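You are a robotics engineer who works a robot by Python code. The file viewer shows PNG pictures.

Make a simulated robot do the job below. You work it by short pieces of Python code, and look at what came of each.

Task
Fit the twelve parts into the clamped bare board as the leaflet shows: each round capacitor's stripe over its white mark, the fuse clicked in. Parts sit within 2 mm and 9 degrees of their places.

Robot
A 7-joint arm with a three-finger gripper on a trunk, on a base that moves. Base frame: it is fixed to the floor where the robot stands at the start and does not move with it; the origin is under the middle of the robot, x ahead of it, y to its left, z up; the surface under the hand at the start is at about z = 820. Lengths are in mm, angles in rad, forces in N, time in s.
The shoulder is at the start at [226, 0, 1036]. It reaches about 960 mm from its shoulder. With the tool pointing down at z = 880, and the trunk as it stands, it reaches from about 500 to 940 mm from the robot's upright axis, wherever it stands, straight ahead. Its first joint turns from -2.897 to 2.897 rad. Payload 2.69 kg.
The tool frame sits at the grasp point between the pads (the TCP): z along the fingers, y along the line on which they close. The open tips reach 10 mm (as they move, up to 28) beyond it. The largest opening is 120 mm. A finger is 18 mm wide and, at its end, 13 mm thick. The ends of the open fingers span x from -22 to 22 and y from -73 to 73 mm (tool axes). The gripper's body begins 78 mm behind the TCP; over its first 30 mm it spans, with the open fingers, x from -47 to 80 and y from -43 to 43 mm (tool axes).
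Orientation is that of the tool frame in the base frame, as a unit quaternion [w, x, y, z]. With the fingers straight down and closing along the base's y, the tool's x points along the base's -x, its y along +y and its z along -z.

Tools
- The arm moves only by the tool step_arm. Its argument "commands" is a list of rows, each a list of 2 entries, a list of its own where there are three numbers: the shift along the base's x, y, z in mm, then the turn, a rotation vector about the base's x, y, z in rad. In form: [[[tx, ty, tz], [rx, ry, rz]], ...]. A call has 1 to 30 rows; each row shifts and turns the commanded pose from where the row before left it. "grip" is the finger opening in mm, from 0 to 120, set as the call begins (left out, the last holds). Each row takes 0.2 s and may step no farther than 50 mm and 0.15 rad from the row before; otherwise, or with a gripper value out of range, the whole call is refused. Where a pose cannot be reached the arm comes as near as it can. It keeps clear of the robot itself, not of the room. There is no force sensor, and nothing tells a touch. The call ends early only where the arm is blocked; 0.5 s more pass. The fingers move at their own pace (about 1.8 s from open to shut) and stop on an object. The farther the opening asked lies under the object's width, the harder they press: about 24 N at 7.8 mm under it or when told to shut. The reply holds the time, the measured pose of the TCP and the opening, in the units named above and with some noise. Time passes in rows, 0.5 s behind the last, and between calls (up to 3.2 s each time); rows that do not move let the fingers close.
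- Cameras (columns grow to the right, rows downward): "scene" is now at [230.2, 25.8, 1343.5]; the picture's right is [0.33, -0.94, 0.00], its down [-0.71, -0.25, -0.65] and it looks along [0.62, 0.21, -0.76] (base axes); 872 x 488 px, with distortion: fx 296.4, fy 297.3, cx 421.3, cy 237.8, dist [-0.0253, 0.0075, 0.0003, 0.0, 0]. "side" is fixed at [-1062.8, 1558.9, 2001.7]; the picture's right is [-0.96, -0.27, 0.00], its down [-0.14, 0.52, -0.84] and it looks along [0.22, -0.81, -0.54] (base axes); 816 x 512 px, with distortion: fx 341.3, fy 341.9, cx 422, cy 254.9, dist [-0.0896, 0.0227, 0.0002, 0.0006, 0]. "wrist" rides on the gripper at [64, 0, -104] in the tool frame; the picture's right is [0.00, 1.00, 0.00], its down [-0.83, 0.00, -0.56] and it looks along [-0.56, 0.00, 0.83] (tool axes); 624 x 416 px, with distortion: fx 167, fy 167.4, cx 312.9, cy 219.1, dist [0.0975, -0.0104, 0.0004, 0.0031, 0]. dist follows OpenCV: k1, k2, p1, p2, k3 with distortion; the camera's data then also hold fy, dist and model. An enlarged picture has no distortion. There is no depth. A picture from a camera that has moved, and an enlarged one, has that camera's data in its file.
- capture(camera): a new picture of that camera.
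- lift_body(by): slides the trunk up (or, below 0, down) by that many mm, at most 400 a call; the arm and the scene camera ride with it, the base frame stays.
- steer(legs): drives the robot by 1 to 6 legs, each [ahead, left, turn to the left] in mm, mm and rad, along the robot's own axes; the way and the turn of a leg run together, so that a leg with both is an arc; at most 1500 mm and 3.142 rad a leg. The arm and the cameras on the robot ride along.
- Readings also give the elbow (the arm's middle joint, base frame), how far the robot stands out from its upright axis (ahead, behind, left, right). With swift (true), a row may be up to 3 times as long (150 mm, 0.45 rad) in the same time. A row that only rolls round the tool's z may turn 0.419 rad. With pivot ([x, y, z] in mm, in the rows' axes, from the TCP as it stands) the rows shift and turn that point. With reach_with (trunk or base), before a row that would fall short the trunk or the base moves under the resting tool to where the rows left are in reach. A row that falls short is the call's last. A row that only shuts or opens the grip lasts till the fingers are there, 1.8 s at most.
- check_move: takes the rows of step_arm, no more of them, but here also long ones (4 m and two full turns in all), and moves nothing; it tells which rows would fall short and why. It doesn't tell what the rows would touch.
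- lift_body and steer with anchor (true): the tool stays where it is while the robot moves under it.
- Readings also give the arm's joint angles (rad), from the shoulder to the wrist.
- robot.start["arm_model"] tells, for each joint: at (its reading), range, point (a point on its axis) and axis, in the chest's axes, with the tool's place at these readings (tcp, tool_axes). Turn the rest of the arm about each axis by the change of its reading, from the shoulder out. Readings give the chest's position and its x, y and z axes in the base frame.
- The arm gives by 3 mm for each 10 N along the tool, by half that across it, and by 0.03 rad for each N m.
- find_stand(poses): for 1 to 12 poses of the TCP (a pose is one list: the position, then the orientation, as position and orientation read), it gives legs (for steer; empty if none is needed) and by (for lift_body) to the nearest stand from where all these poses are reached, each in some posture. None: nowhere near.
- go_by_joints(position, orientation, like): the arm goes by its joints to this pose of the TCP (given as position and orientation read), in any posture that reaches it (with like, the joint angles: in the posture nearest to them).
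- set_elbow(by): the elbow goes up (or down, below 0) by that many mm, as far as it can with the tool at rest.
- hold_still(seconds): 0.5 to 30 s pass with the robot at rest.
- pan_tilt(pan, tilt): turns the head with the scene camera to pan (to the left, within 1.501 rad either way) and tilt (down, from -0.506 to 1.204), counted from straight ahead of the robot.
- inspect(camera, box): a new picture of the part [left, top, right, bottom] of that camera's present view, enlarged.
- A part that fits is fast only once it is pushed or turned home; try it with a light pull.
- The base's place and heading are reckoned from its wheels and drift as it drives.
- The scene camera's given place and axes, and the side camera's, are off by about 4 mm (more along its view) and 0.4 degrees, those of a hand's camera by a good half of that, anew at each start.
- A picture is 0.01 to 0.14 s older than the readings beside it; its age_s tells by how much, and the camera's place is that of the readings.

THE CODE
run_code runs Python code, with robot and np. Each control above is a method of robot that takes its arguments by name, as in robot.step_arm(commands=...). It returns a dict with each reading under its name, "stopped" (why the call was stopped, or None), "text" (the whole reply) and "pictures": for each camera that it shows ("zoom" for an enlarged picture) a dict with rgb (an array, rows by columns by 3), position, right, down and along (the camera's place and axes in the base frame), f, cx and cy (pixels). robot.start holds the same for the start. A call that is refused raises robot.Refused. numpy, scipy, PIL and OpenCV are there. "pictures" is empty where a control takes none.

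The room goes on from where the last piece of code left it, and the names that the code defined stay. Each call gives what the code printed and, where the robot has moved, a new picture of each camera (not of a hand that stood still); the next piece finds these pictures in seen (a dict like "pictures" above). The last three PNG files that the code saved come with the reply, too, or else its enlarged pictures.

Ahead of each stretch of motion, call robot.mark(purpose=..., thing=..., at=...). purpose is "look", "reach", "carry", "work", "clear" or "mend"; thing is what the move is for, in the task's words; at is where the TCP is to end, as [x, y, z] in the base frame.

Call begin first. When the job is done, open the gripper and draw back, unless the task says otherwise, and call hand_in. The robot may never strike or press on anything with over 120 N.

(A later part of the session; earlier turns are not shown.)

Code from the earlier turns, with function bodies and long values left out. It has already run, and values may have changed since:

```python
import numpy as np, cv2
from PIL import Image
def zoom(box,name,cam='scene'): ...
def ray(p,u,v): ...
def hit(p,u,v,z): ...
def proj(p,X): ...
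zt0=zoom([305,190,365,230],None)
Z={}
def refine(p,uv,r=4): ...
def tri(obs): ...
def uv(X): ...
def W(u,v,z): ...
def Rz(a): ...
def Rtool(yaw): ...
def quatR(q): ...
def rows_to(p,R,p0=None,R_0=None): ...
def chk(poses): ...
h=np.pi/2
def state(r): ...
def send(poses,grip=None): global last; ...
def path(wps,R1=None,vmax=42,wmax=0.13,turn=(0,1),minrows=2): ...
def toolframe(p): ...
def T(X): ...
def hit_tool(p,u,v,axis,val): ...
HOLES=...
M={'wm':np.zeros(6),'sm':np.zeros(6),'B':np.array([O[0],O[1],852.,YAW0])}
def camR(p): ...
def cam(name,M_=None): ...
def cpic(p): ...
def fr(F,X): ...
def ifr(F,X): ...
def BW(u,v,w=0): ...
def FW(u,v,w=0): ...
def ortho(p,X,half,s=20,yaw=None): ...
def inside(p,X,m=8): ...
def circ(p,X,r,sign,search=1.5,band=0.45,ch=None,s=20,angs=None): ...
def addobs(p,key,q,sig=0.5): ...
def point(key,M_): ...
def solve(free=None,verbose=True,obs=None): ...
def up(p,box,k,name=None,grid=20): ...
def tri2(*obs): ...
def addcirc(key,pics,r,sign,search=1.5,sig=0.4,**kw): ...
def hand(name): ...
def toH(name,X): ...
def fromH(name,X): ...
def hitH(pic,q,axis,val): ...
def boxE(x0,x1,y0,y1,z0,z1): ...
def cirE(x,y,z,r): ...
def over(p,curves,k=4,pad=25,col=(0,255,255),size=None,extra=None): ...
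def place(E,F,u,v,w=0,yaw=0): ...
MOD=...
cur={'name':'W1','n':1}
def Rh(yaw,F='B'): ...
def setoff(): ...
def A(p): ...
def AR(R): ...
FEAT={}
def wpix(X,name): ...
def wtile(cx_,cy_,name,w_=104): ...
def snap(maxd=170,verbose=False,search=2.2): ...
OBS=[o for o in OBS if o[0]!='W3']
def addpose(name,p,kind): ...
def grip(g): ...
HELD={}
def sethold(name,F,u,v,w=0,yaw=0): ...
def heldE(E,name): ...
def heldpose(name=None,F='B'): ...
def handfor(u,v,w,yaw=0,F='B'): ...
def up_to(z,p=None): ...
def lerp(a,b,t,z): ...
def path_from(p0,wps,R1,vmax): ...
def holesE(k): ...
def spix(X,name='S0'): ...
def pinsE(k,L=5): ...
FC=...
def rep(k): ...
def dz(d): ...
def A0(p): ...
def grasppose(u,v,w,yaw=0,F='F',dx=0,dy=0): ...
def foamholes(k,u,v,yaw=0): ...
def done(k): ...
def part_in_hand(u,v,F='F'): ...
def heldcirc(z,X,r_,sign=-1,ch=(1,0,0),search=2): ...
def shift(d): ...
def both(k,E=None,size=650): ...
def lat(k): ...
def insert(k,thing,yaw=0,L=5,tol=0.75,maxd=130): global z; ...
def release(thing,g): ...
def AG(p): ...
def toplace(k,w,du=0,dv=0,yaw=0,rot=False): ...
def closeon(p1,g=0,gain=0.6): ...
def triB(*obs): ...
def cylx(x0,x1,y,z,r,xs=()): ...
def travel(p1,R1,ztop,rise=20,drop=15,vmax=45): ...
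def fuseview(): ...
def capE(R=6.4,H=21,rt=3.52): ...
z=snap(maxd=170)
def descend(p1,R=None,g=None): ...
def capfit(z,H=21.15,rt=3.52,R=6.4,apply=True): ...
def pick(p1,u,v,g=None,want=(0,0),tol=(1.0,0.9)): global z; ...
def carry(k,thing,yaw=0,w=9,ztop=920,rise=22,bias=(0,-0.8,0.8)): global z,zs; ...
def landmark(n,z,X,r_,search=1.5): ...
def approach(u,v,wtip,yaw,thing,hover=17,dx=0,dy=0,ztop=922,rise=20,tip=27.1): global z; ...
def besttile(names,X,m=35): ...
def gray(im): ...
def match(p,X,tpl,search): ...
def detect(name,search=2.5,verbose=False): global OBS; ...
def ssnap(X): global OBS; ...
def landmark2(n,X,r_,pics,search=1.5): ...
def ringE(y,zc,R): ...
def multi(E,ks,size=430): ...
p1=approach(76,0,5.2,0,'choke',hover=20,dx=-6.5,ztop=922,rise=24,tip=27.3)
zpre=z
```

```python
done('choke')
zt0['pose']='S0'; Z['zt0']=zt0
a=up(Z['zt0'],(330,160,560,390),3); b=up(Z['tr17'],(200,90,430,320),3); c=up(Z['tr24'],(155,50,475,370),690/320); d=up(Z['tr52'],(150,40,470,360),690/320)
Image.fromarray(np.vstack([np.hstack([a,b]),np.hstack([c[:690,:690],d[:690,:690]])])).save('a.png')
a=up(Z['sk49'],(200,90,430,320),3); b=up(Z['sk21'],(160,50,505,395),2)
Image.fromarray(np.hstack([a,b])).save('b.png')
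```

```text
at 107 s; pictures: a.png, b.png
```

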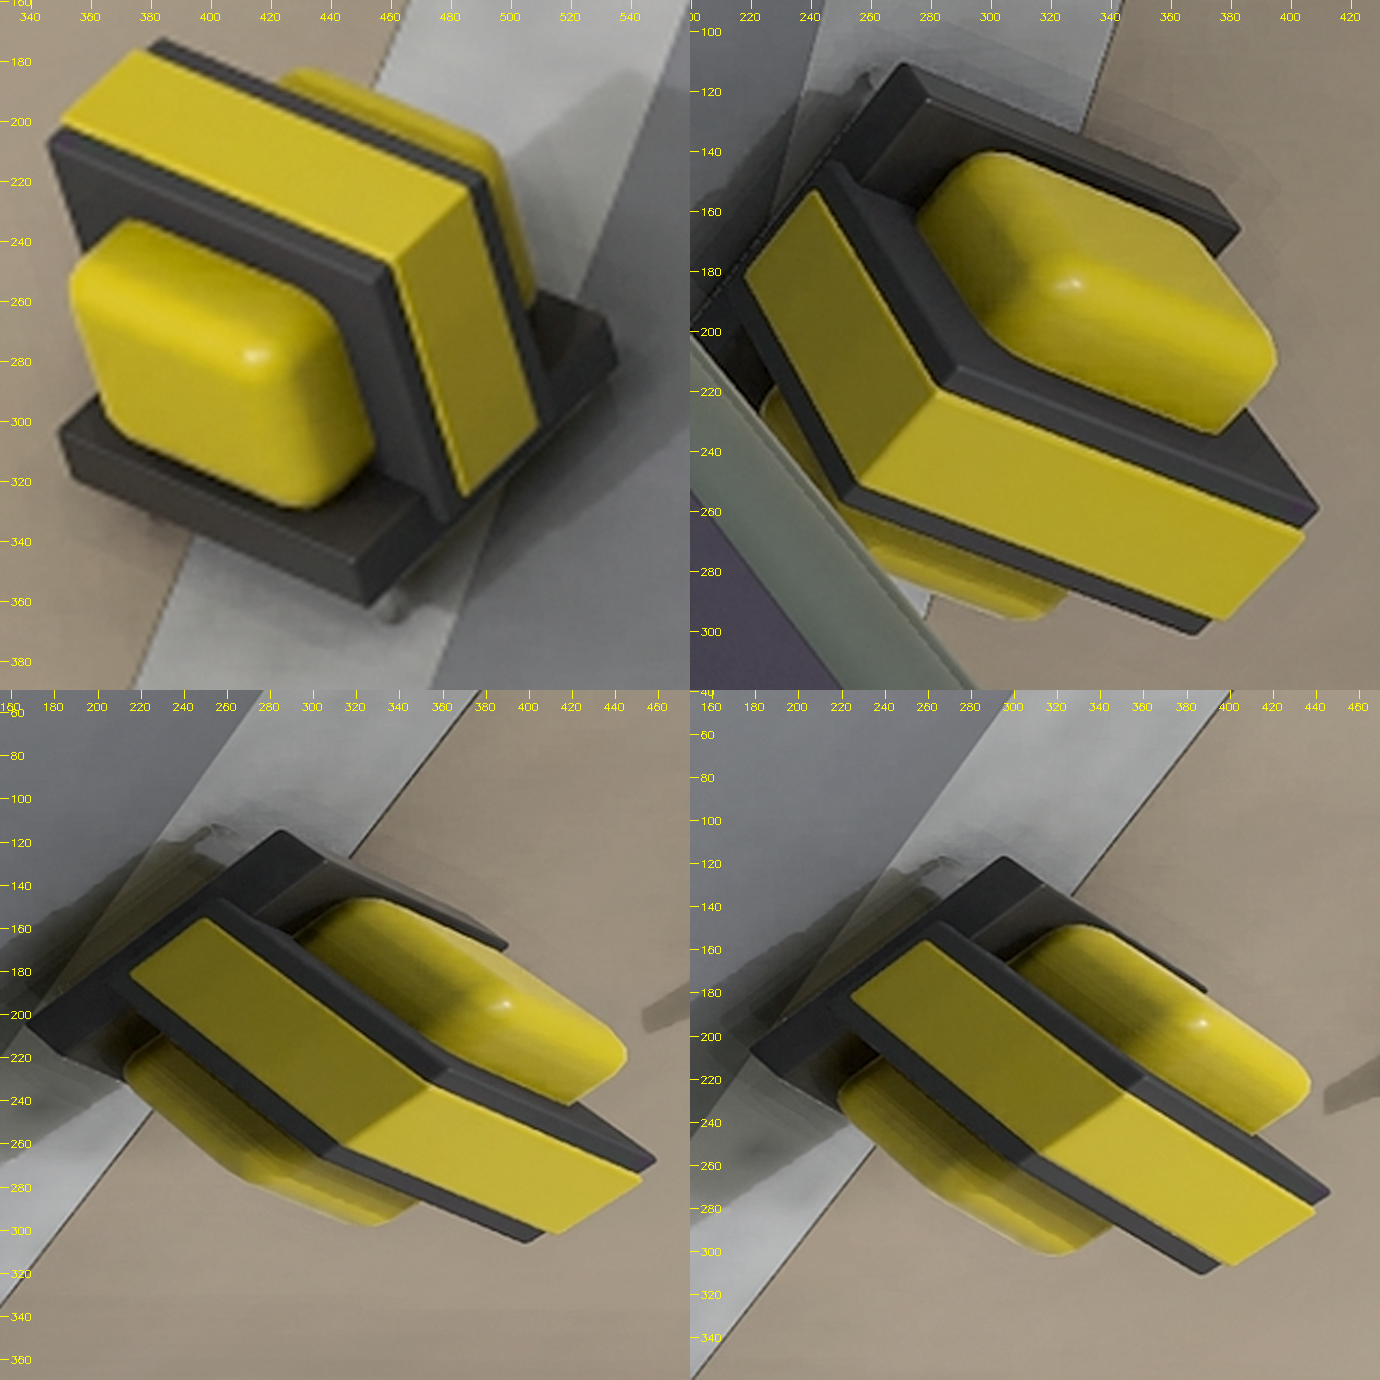

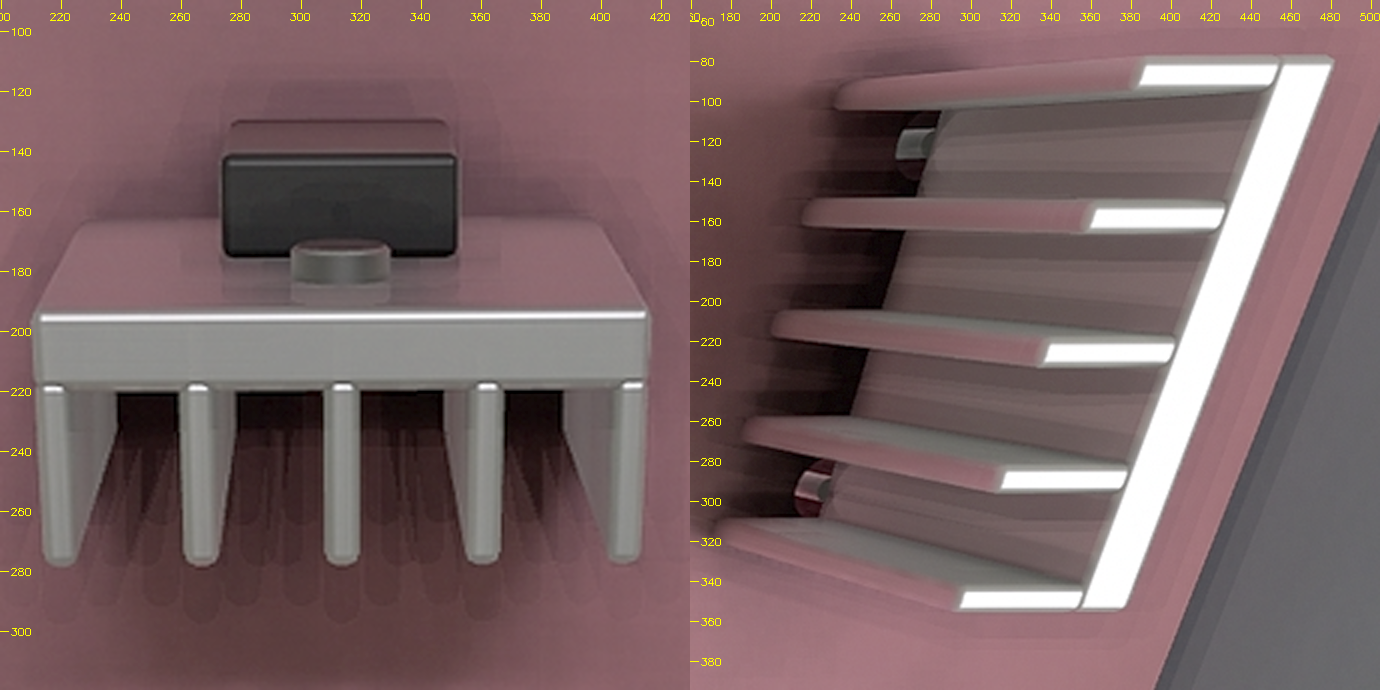

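```python
for n in ('W24',): solve(['d_'+n],obs=[o for o in OBS if o[0]==n],verbose=False)
print('sink')
for a,b in [((211,194),(482,77)),((416.5,193),(378,354)),((212,218),(455,77)),((416,217),(356,354)),((219,278),(382,86)),((408,277),(293,350))]:
    print(tri2(('sk49',a),('sk21',b)))
for q in [(273,122),(222,294)]: print('pin',ifr(M['F'],hit(cpic(Z['sk21']),*q,M['F'][2])))
for q in [(409,178),(514,178)]: print('pin',ifr(M['F'],hit(cpic(Z['w1_a']),*q,M['F'][2])))
print('trafo')
TP={}
for n,ob in dict(nr=[('zt0',(461,247)),('tr17',(282,219)),('tr24',(354,230)),('tr52',(352,226))],fr=[('zt0',(486,223)),('tr17',(256,250)),('tr24',(313,260)),('tr52',(312,254))],
 nl=[('zt0',(350,200)),('tr17',(404.5,267)),('tr24',(452.5,276)),('tr52',(440,281))],fl=[('zt0',(375,175)),('tr17',(378,297)),('tr24',(413,301.5)),('tr52',(402,307))],
 nrb=[('zt0',(484.5,325)),('tr17',(241,153)),('tr24',(250,155)),('tr52',(259,155))],frb=[('zt0',(509,301)),('tr17',(218,181)),('tr24',(215,181)),('tr52',(224,182))],
 basen=[('zt0',(452.5,362)),('tr17',(271,110)),('tr24',(285,114)),('tr52',(295,116))],basent=[('zt0',(448,346)),('tr17',(279,123)),('tr24',(305,129))],basenl=[('zt0',(349,303)),('tr17',(383,166)),('tr24',(390.5,168))],basef=[('zt0',(536,281)),('tr24',(167,204)),('tr52',(178,206))],
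 pin=[('zt0',(460,365)),('tr17',(259,114)),('tr24',(254,113)),('tr52',(263,117))],corenl=[('zt0',(346,206)),('tr17',(409.5,259)),('tr24',(459,267)),('tr52',(447,272))]).items():
    TP[n],e=triB(*ob); print(n,TP[n],e)
c=np.mean([TP[k] for k in('nr','fr','nl','fl')],0); e=TP['nr']+TP['fr']-TP['nl']-TP['fl']; ty=np.arctan2(e[1],e[0]); print(c,np.degrees(ty))
for n in TP: print(n,(TP[n]-[c[0],c[1],TP['basen'][2]])@Rz(ty))
```

```text
sink
(array([ 37.92, -42.79,  27.68]), array([0.08, 0.08]))
(array([ 14.16, -42.83,  27.95]), array([0.06, 0.06]))
(array([ 37.94, -40.24,  27.7 ]), array([0.07, 0.07]))
(array([ 14.16, -40.32,  28.19]), array([0.11, 0.11]))
(array([ 37.38, -33.59,  27.82]), array([0.04, 0.04]))
(array([ 14.64, -33.62,  27.94]), array([0., 0.]))
pin [ 34.93 -39.36   0.  ]
pin [ 16.99 -39.41   0.  ]
pin [ 34.77 -39.54   0.  ]
pin [ 17.18 -39.51   0.  ]
trafo
nr [-153.81   83.16    0.01] [0.14 0.11 0.35 0.15]
fr [-150.78   90.51   -0.01] [0.07 0.06 0.1  0.11]
nl [-179.56   94.69    0.16] [0.11 0.04 0.07 0.1 ]
fl [-176.52  101.74    0.42] [0.09 0.12 0.2  0.09]
nrb [-153.87   83.38  -21.75] [0.02 0.14 0.03 0.1 ]
frb [-150.75   90.43  -21.77] [0.07 0.04 0.1  0.06]
basen [-158.94   75.33  -24.76] [0.11 0.1  0.05 0.07]
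basent [-158.93   75.55  -20.31] [0.09 0.1  0.06]
basenl [-182.2    85.77  -20.26] [0.04 0.04 0.06]
basef [-148.14   99.45  -24.63] [0.02 0.09 0.08]
pin [-159.62   79.49  -30.16] [0.26 0.13 0.23 0.34]
corenl [-179.96   92.86   -0.14] [0.18 0.14 0.16 0.12]
[-165.17   92.53    0.15] -23.852914413102916
nr [14.17 -3.97 24.78]
fr [13.98  3.97 24.76]
nl [-14.04  -3.84  24.93]
fl [-14.11   3.84  25.19]
nrb [14.04 -3.8   3.01]
frb [14.04  3.91  3.  ]
basen [ 12.65 -13.21   0.  ]
basent [ 12.57 -13.01   4.45]
basenl [-12.84 -13.07   4.5 ]
basef [12.78 13.22  0.13]
pin [10.35 -9.68 -5.4 ]
corenl [-13.66  -5.68  24.63]
at 107 s; pictures: none, as the robot has not moved
```

```python
MOD['sink']=boxE(-12,12,-2.9,-0.2,0,28)+boxE(-12,12,-0.2,6.5,28,28)[:1]+boxE(-5,5,-7.4,-2.9,1,15)
release('choke',31)
p1=approach(-27,0,15,0,'big capacitor',hover=21,dy=0.37,ztop=928,rise=24,tip=27.3)
FEAT.pop(('f3','big'))
zpre=z
d=(toH(cur['name'],FW(-27,0))-FC)[:2]
if np.linalg.norm(d-[0,.37])<2.8:
    pick(p1,-27,0,None,(0,0.37))
    sethold(cur['name'],M['F'],-27,0,0,-h); capfit(z,30.05,5.97,11)
    Image.fromarray(over(z,heldE(MOD['big'],cur['name']),size=650,pad=30)).save('a.png')
```

```text
t 107.4 at uv [-71.74 -42.04] z 882.6 err(u,v,z) [-0.38  2.07  0.16] rot err mrad [-6.43 -0.62 -1.28] gap 31.3 stopped None
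t 110.6 at uv [234.58  -2.07] z 896.5 err(u,v,z) [-1.03 -0.55  0.35] rot err mrad [-1.99 -2.25 -3.37] gap 31.3 stopped None
rms 0.37 n 24 bad []
W65 feats 24 delta [ 0.23 -0.33 -0.27 -0.23 -0.12  0.5 ] hand in B [241.72   1.75  46.31] in F [-26.72   1.27  62.92] cmd-hand [-0.74 -1.34 -1.22] [ 1.83  1.27 -1.97]
slot in hand axes, from finger centre [ 0.83 -0.07 62.92]
t 111.8 at uv [234.28  -0.85] z 874.9 err(u,v,z) [-1.66  1.2  -0.63] rot err mrad [-2.24 -0.26 -3.37] gap 31.3 stopped None
rms 0.32 n 22 bad []
W66 feats 22 delta [-0.78 -0.34  0.02 -0.4   0.33  0.15] hand in B [241.62   0.97  24.91] in F [-26.82   0.49  41.52] cmd-hand [-0.4  -1.69 -0.44] [ 2.27  0.44 -1.64]
slot in hand axes, from finger centre [ 0.03 -0.19 41.52]
t 112.6 at uv [234.28  -0.85] z 874.7 err(u,v,z) [-1.66  1.2  -0.83] rot err mrad [-2.24 -0.26 -3.37] gap 21.3 stopped None
rms 0.33 n 22 bad []
W67 feats 22 delta [-0.69 -0.38 -0.03 -0.43  0.31  0.07] hand in B [241.57   1.    24.72] in F [-26.87   0.52  41.33] cmd-hand [-0.42 -1.75 -0.25] [ 2.45  0.45 -1.76]
slot in hand axes, from finger centre [ 0.07 -0.23 41.33]
held [ 0.44  0.21 41.33] [179.89  -0.12  -0.19]
circle (0, 0, 30.05) off (part axes) [-0.08 -0.58 -0.  ] r,rms,share [5.97 0.04 0.94]
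stripe edges -30.5 29.999999999999996
at 113 s; pictures: scene, wrist, side, a.png
```

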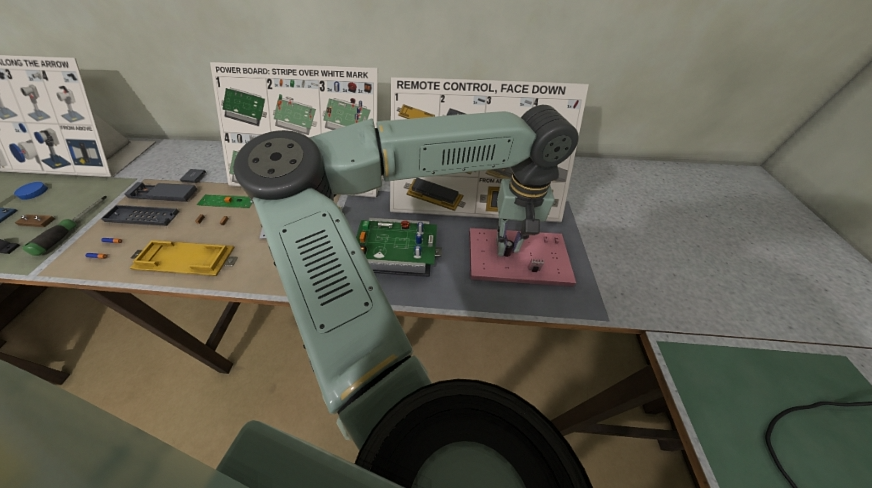

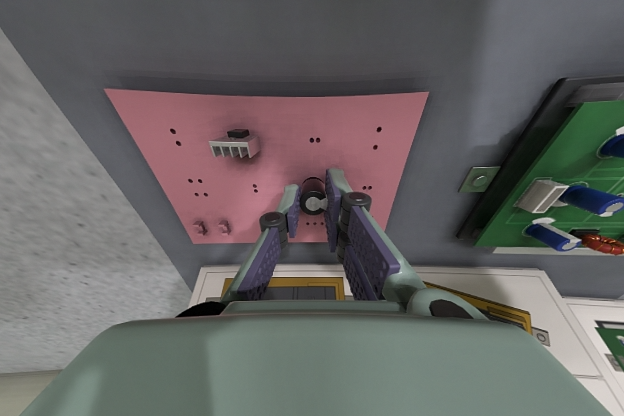

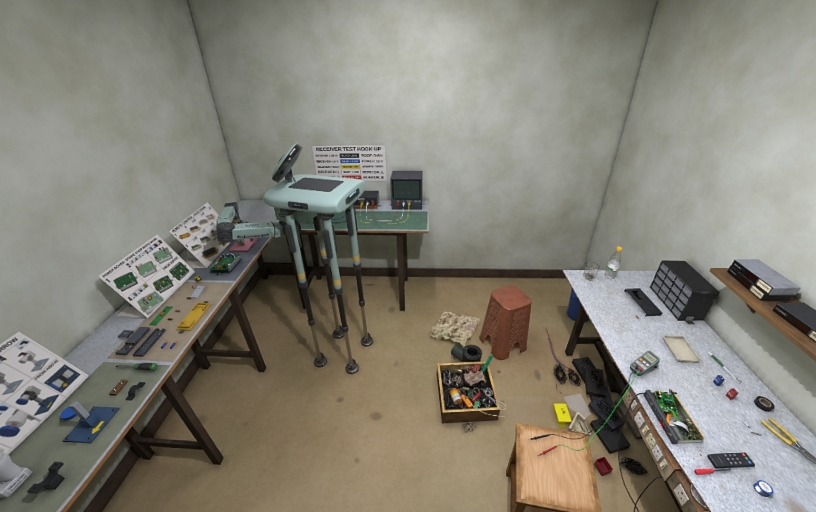

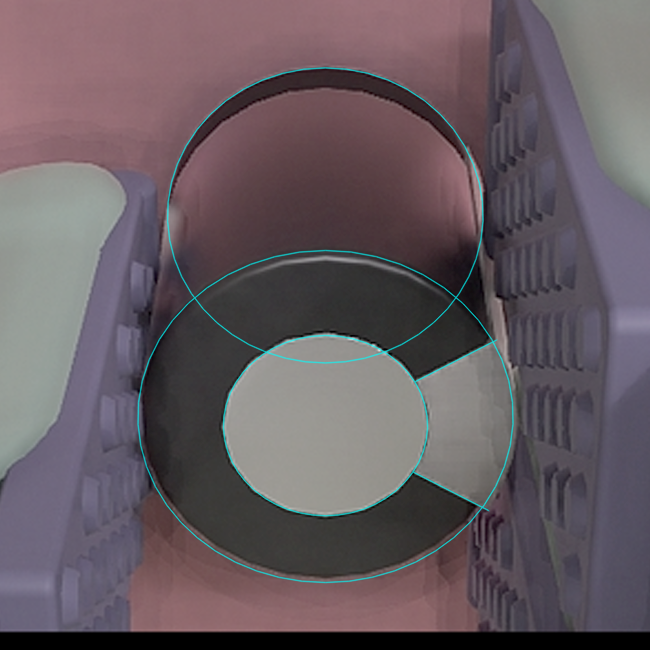

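```python
foamholes('big',-27,0,h)
carry('big','big capacitor',0,ztop=936,rise=24,bias=(0.8,-1.0,1.2))
capfit(z,30.05,5.97,11); rep('big'); both('big')
```

```text
t 116.3 at uv [-35.01 -34.59] z 900.4 err(u,v,z) [-0.68 -0.21 -0.59] rot err mrad [ 0.67 -3.94 -7.83] gap 21.3 stopped None
rms 0.55 n 24 bad []
W68 feats 24 delta [ 0.35 -0.22  0.53  0.78  0.89 -0.7 ] hand in B [-29.57 -31.31  49.86] in F [-297.99  -31.9    66.48] cmd-hand [ 0.5  -2.32  0.07] [0.6  4.78 2.13]
part off place (u,v,w) [-0.58  0.58  8.53] angles [ 0.15 -0.07 -0.41]
circle (0, 0, 30.05) off (part axes) [-0.03 -0.02  0.  ] r,rms,share [5.96 0.04 0.99]
stripe edges -30.25 29.999999999999996
part off place (u,v,w) [-0.6   0.56  8.53] angles [ 0.15 -0.07 -0.53]
at 116 s; pictures: scene, wrist, side, a.png
```

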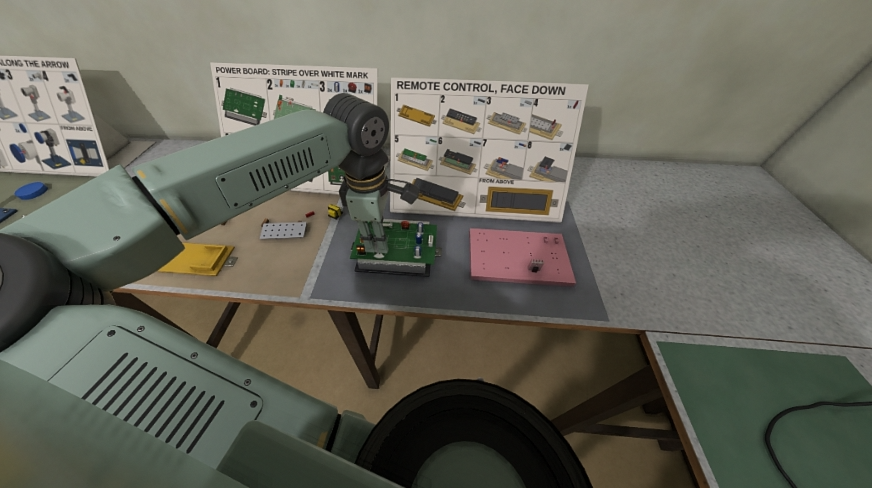

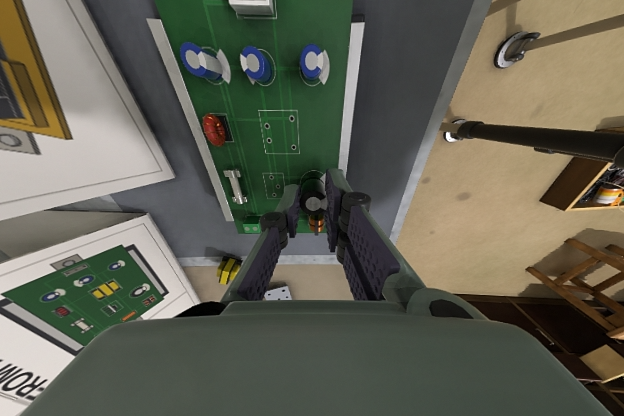

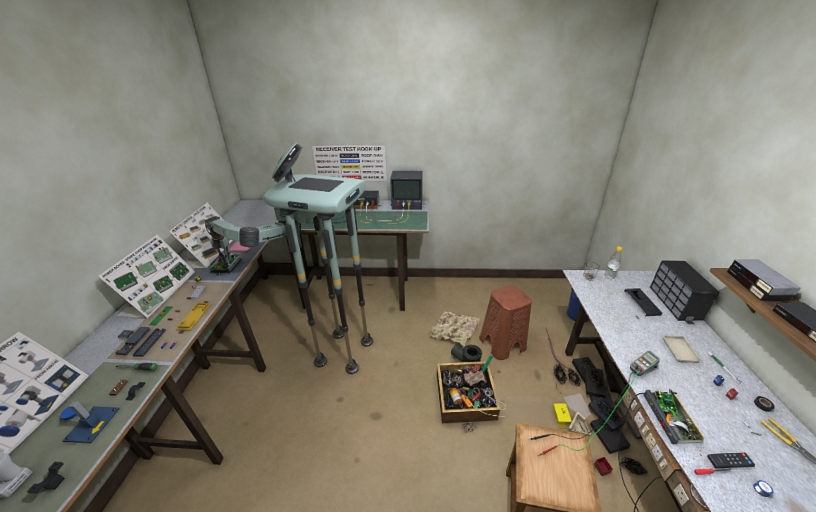

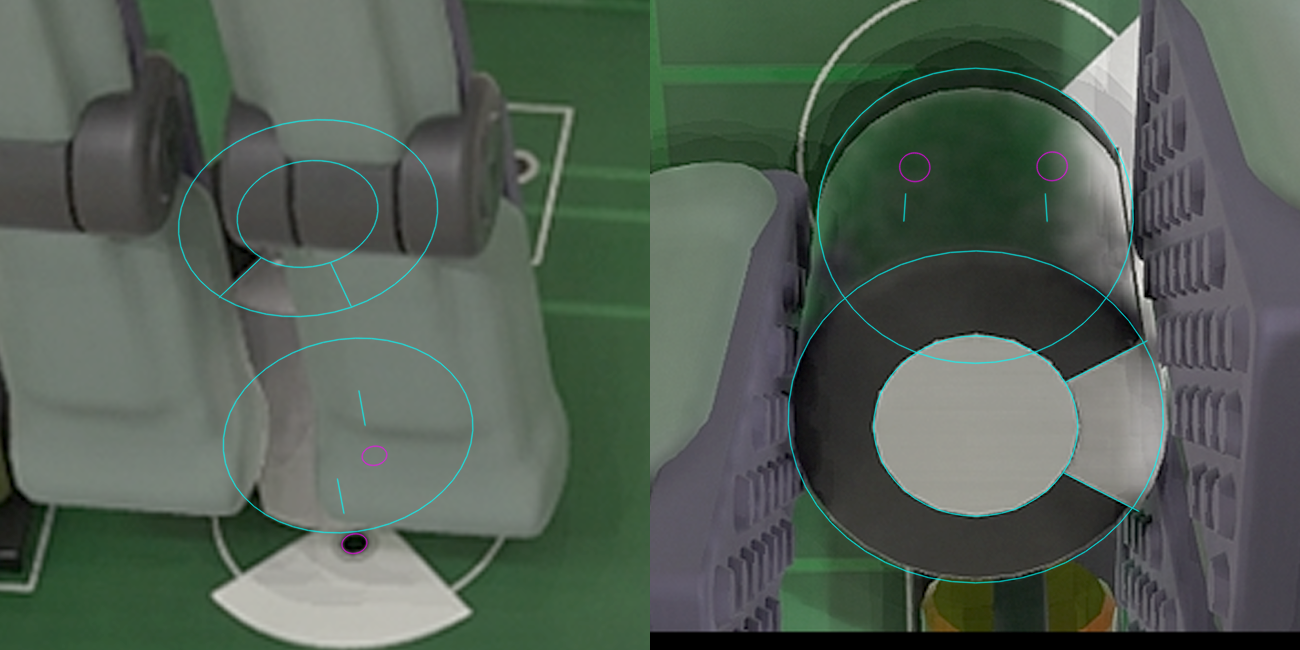

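```python
Z['tr68']=wtile(229,270,cur['name'])
GAIN=0.75
insert('big','big capacitor',0,maxd=150,tol=0.95)
capfit(z,30.05,5.97,11,apply=False); zs=ssnap(BW(0,5,10)); both('big')
```

```text
t 117.3 at uv [-34.39 -35.78] z 892.4 err(u,v,z) [-0.52 -0.98  1.94] rot err mrad [-2.13 -4.3  -7.83] gap 21.3 stopped None
rms 0.58 n 25 bad []
W69 feats 25 delta [ 1.14  0.96  0.84  2.16  0.2  -0.1 ] hand in B [-29.6  -32.28  41.11] in F [-298.02  -32.87   57.73] cmd-hand [ 1.15 -2.65 -1.71] [2.9  4.67 2.47]
part off place (u,v,w) [-0.54 -0.44 -0.22] angles [ 0.11 -0.2  -0.55]
circle (0, 0, 30.05) off (part axes) [ 0.   -0.01  0.  ] r,rms,share [5.96 0.04 0.97]
stripe edges -30.25 29.999999999999996
at 117 s; pictures: scene, wrist, side, a.png
```

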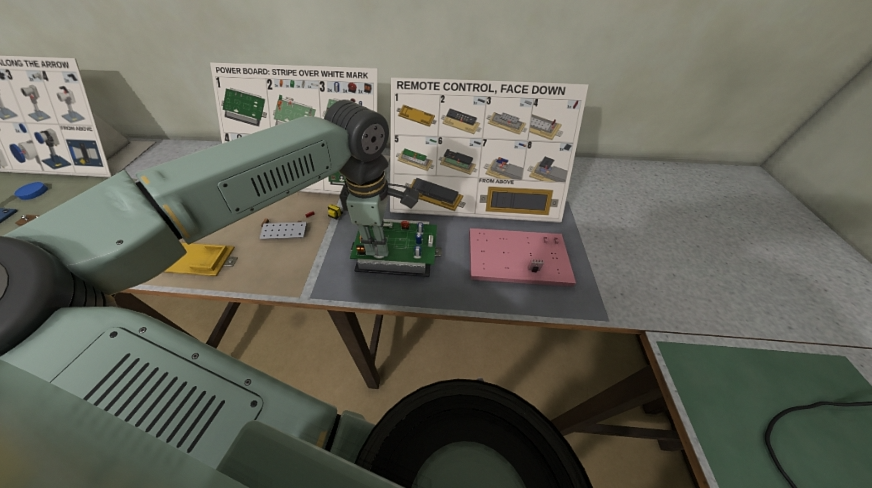

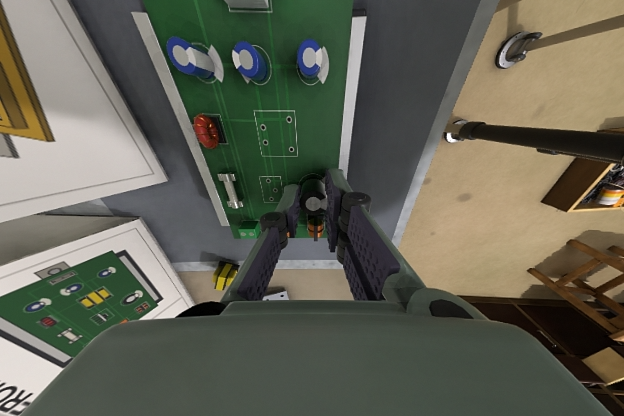

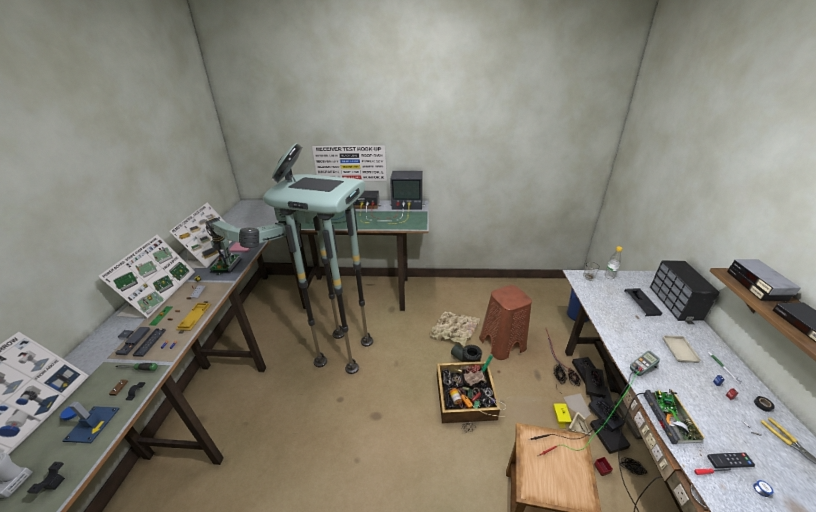

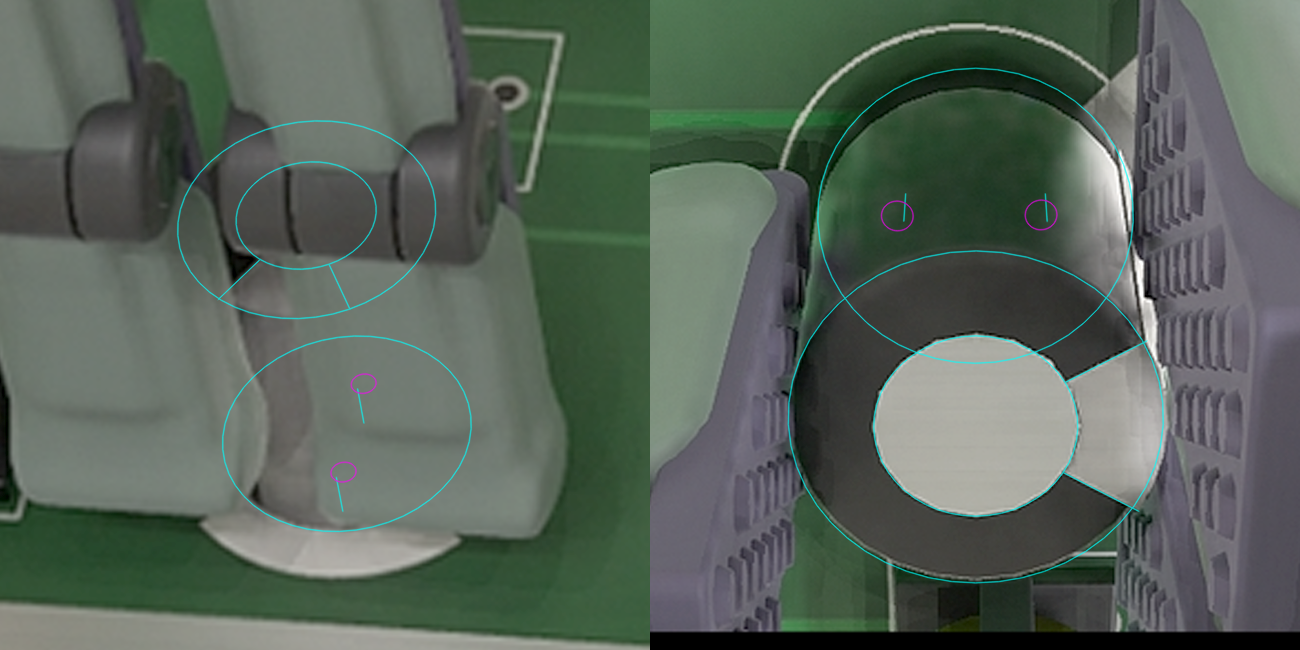

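```python
done('big')
release('big capacitor',34)
p1=approach(26,-38.2,12,0,'heat sink',hover=22,dx=-6.5,ztop=930,rise=24,tip=27.3)
zpre=z
d=(toH(cur['name'],FW(26,-38.2))-FC)[:2]
if np.linalg.norm(d-[-6.5,0])<2.8:
    pick(p1,26,-38.2,None,(-6.5,0),tol=(1.3,1.0))
    sethold(cur['name'],M['F'],26,-40,0,0)
    Image.fromarray(np.hstack([over(zpre,place(MOD['sink'],M['F'],26,-40),size=650,pad=20),over(z,heldE(MOD['sink'],cur['name']),size=650,pad=20)])).save('a.png')
```

```text
t 118.1 at uv [-34.39 -35.78] z 892.3 err(u,v,z) [-0.52 -0.98  0.84] rot err mrad [-0.91 -2.71 -2.22] gap 33.9 stopped None
t 121.8 at uv [287.24 -45.31] z 893.9 err(u,v,z) [-1.1   0.78 -0.25] rot err mrad [-4.47  1.47  0.6 ] gap 33.9 stopped None
rms 0.2 n 13 bad []
W70 feats 13 delta [ 0.02  0.61 -0.17  0.53  0.89 -0.7 ] hand in B [293.84 -42.7   43.07] in F [ 25.42 -43.16  59.69] cmd-hand [-0.88 -1.89  0.01] [ 3.29  0.49 -3.22]
slot in hand axes, from finger centre [-5.46 -0.85 59.68]
t 122.8 at uv [287.67 -46.45] z 873.9 err(u,v,z) [-1.45  0.52  0.14] rot err mrad [-4.47  1.47  0.6 ] gap 33.9 stopped None
rms 0.3 n 11 bad []
W71 feats 11 delta [ 0.15 -0.86  1.09 -0.64 -1.05 -0.12] hand in B [295.03 -43.31  23.28] in F [ 26.61 -43.77  39.89] cmd-hand [-1.24 -1.55 -0.58] [ 3.61  0.15 -3.98]
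slot in hand axes, from finger centre [-6.05  0.29 39.88]
t 123.6 at uv [287.67 -46.45] z 873.8 err(u,v,z) [-1.45  0.52  0.04] rot err mrad [-4.47  1.47  0.6 ] gap 24.0 stopped None
rms 0.28 n 13 bad []
W72 feats 13 delta [ 0.07 -0.89  1.16 -0.68 -0.88 -0.12] hand in B [295.1  -43.3   23.21] in F [ 26.68 -43.75  39.82] cmd-hand [-1.28 -1.49 -0.51] [ 3.56  0.16 -4.05]
slot in hand axes, from finger centre [-6.03  0.36 39.8 ]
held [-3.86  0.8  39.81] [-179.85   -0.17  -90.06]
at 124 s; pictures: scene, wrist, side, a.png
```

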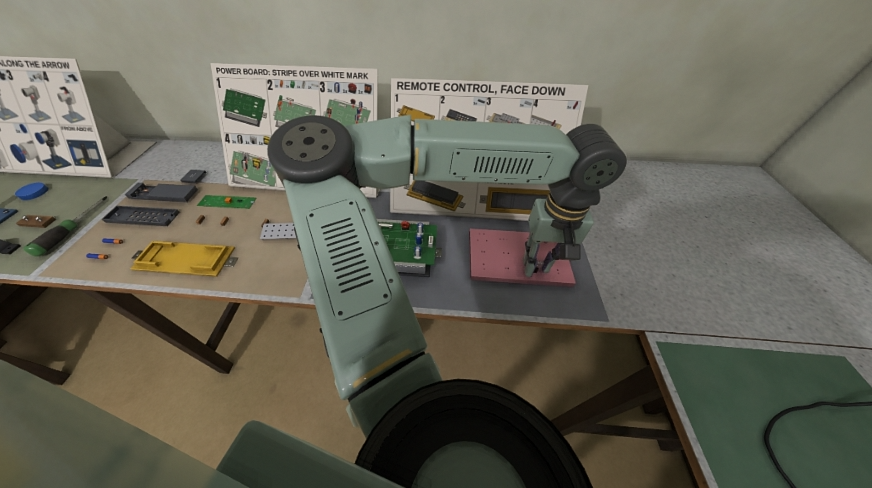

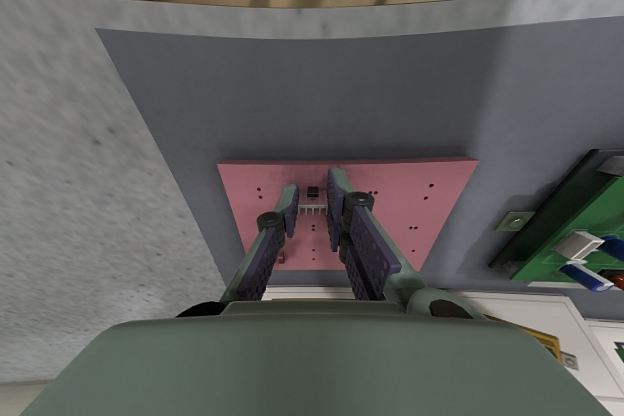

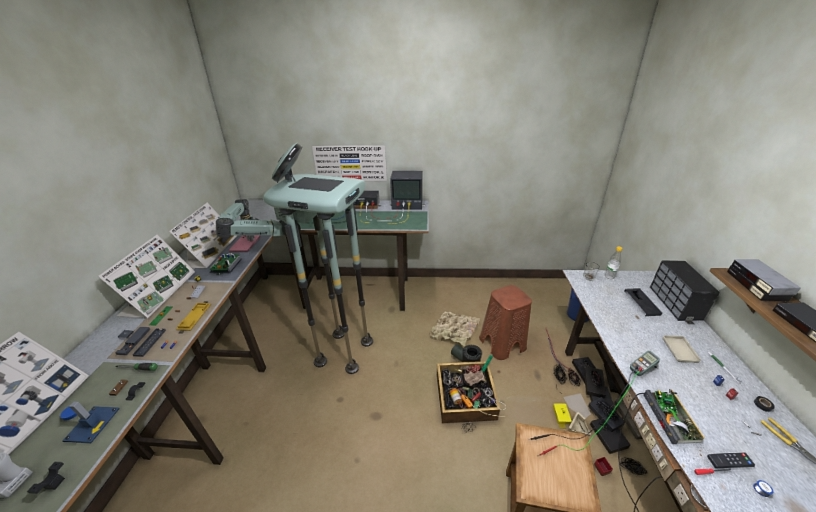

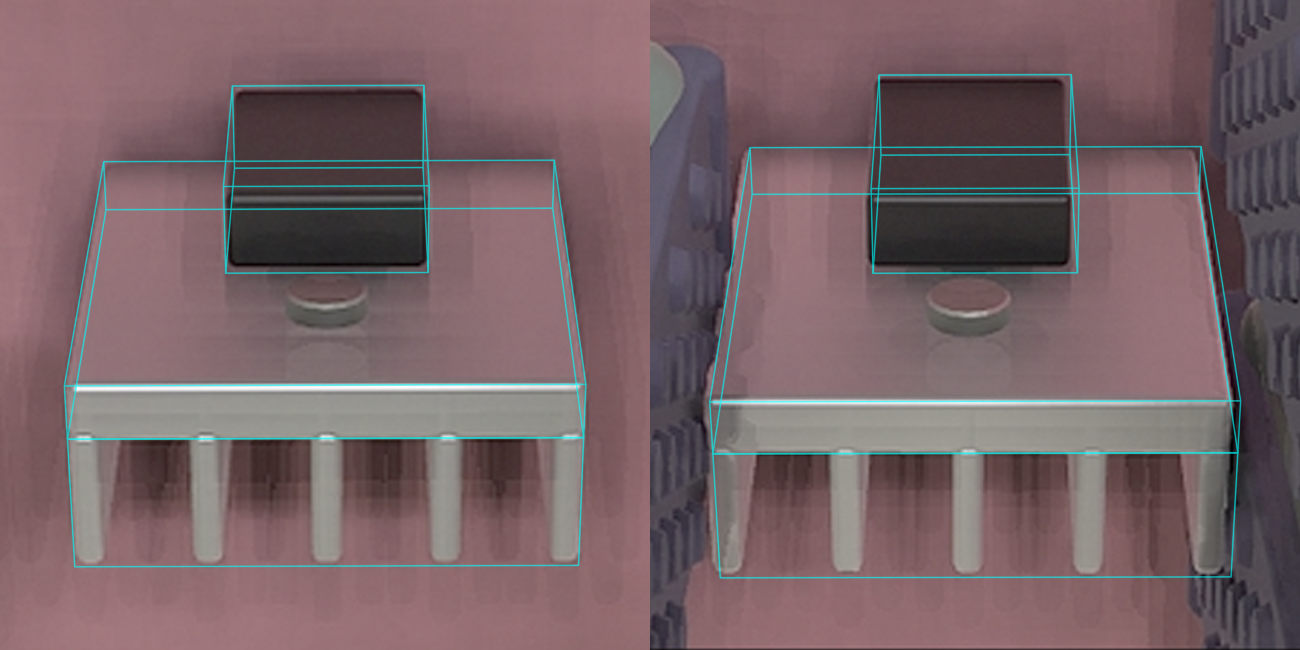

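```python
HELD['p']=np.array([-3.84,0.45,39.7])
carry('sink','heat sink',0,ztop=936,rise=22,bias=(0.5,-1.2,1.2))
zf=ssnap(FW(26,-20,0))
print([ifr(M['F'],circ(zf,FW(26+a,-40+b),1.77,1,1.5,ch=(1,0,0),band=0.6)[0]) for a,b in HOLES['sink']],[ifr(M['F'],circ(zf,FW(76+a,-40+b),1.77,1,1.5,ch=(1,0,0),band=0.6)[0]) for a,b in HOLES['term']])
zs=ssnap(BW(0,5,10))
both('sink')
```

```text
t 127.4 at uv [-37.11   1.27] z 898.7 err(u,v,z) [-1.58  0.45 -0.67] rot err mrad [-3.16  1.35 -2.83] gap 24.0 stopped None
rms 0.37 n 27 bad []
W73 feats 27 delta [-0.86 -0.37 -0.35  1.33  0.54 -1.17] hand in B [-29.76   4.13  48.66] in F [-298.2     3.54   65.27] cmd-hand [ 0.04 -1.5  -0.35] [ 4.22  1.22 -3.57]
part off place (u,v,w) [0.57 0.3  8.94] angles [-0.1  -0.22 -0.08]
[array([ 16.96, -40.01,   0.  ]), array([ 25.98, -44.99,   0.  ]), array([ 34.98, -40.01,   0.  ])] [array([ 75.98, -35.97,   0.  ]), array([ 76.  , -43.99,   0.  ])]
at 127 s; pictures: scene, wrist, side, a.png
```

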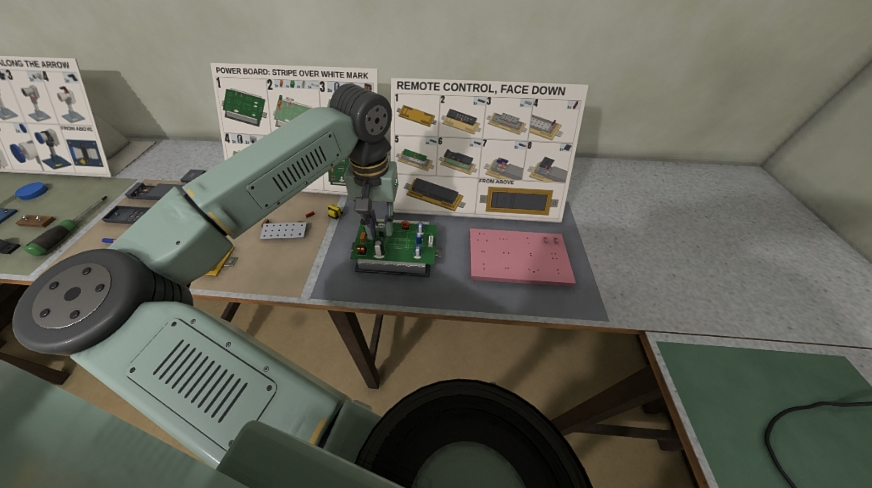

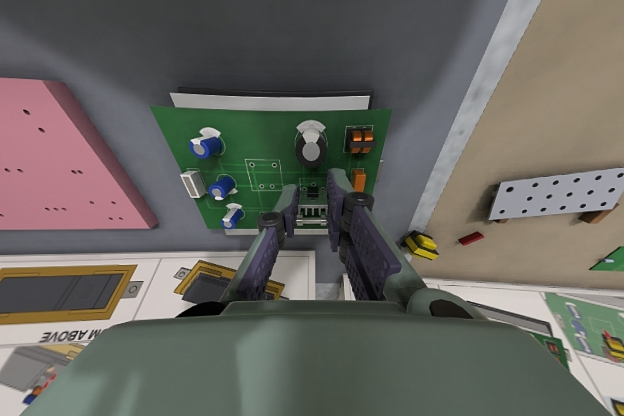

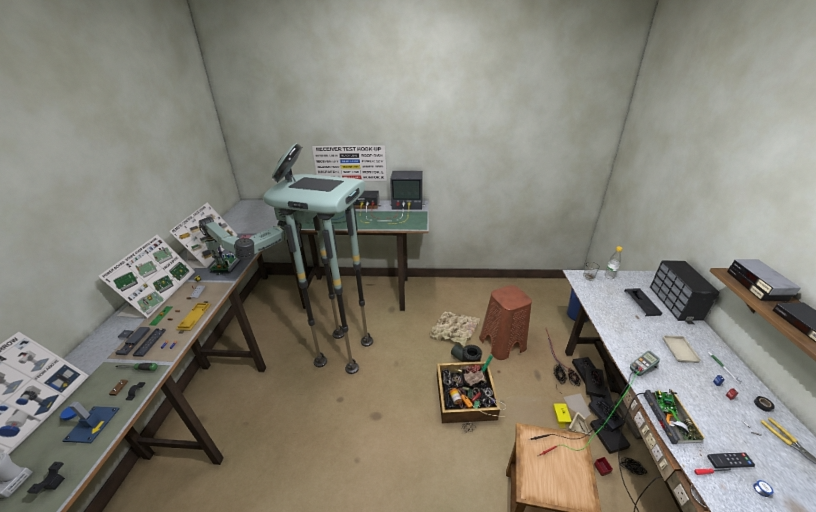

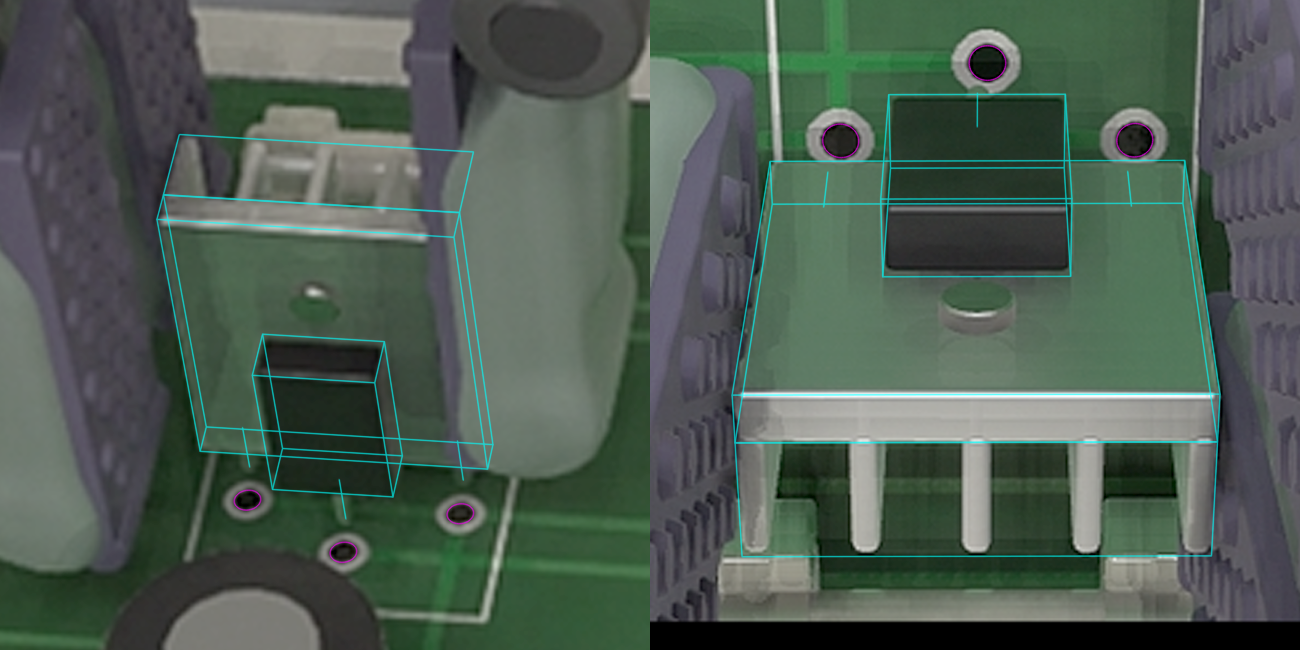

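```python
Z['tr73']=wtile(421,244,cur['name'])
landmark2('bbig',(-28.5,-32.5,29.85),5.97,[zs,besttile((cur['name'],),BW(-28.5,-32.5,30),50)])
insert('sink','heat sink',0,maxd=150,tol=0.95)
zs=ssnap(BW(0,5,10)); both('sink')
def rbox(x,y0,y1,z0,z1): return boxE(-x,x,y0,y1,z0,z1)
MOD['trafo']=rbox(12.75,-13.2,13.2,0,4.5)+rbox(14.1,-3.9,3.9,3,24.9)+rbox(13.7,-5.7,5.7,24.6,24.6)[:1]
BOB=rbox(9.5,-12.5,12.5,4.5,20.5)
TR=(-165.17,92.53,-24.7,ty)
E=place(MOD['trafo'],M['B'],*TR); ex=place(BOB,M['B'],*TR)
Image.fromarray(np.vstack([np.hstack([over(Z[k],E,size=600,pad=10,extra=ex) for k in ks]) for ks in(('zt0','tr17'),('tr68','tr73'))])).save('b.png')
```

```text
bbig [-29.   -32.9   29.83] off [-0.5  -0.4  -0.02] [0. 0.]
t 128.4 at uv [-37.65   0.38] z 890.1 err(u,v,z) [-1.7  -0.22  1.67] rot err mrad [-2.91 -0.63 -0.84] gap 24.0 stopped None
rms 0.47 n 24 bad []
W74 feats 24 delta [ 0.77 -1.28  0.67 -0.42 -0.95  0.36] hand in B [-30.02   4.24  39.61] in F [-298.46    3.64   56.23] cmd-hand [-0.32 -1.43 -2.24] [ 3.59  1.57 -3.53]
part off place (u,v,w) [ 0.28  0.42 -0.1 ] angles [-0.08 -0.19 -0.08]
at 128 s; pictures: scene, wrist, side, a.png, b.png
```

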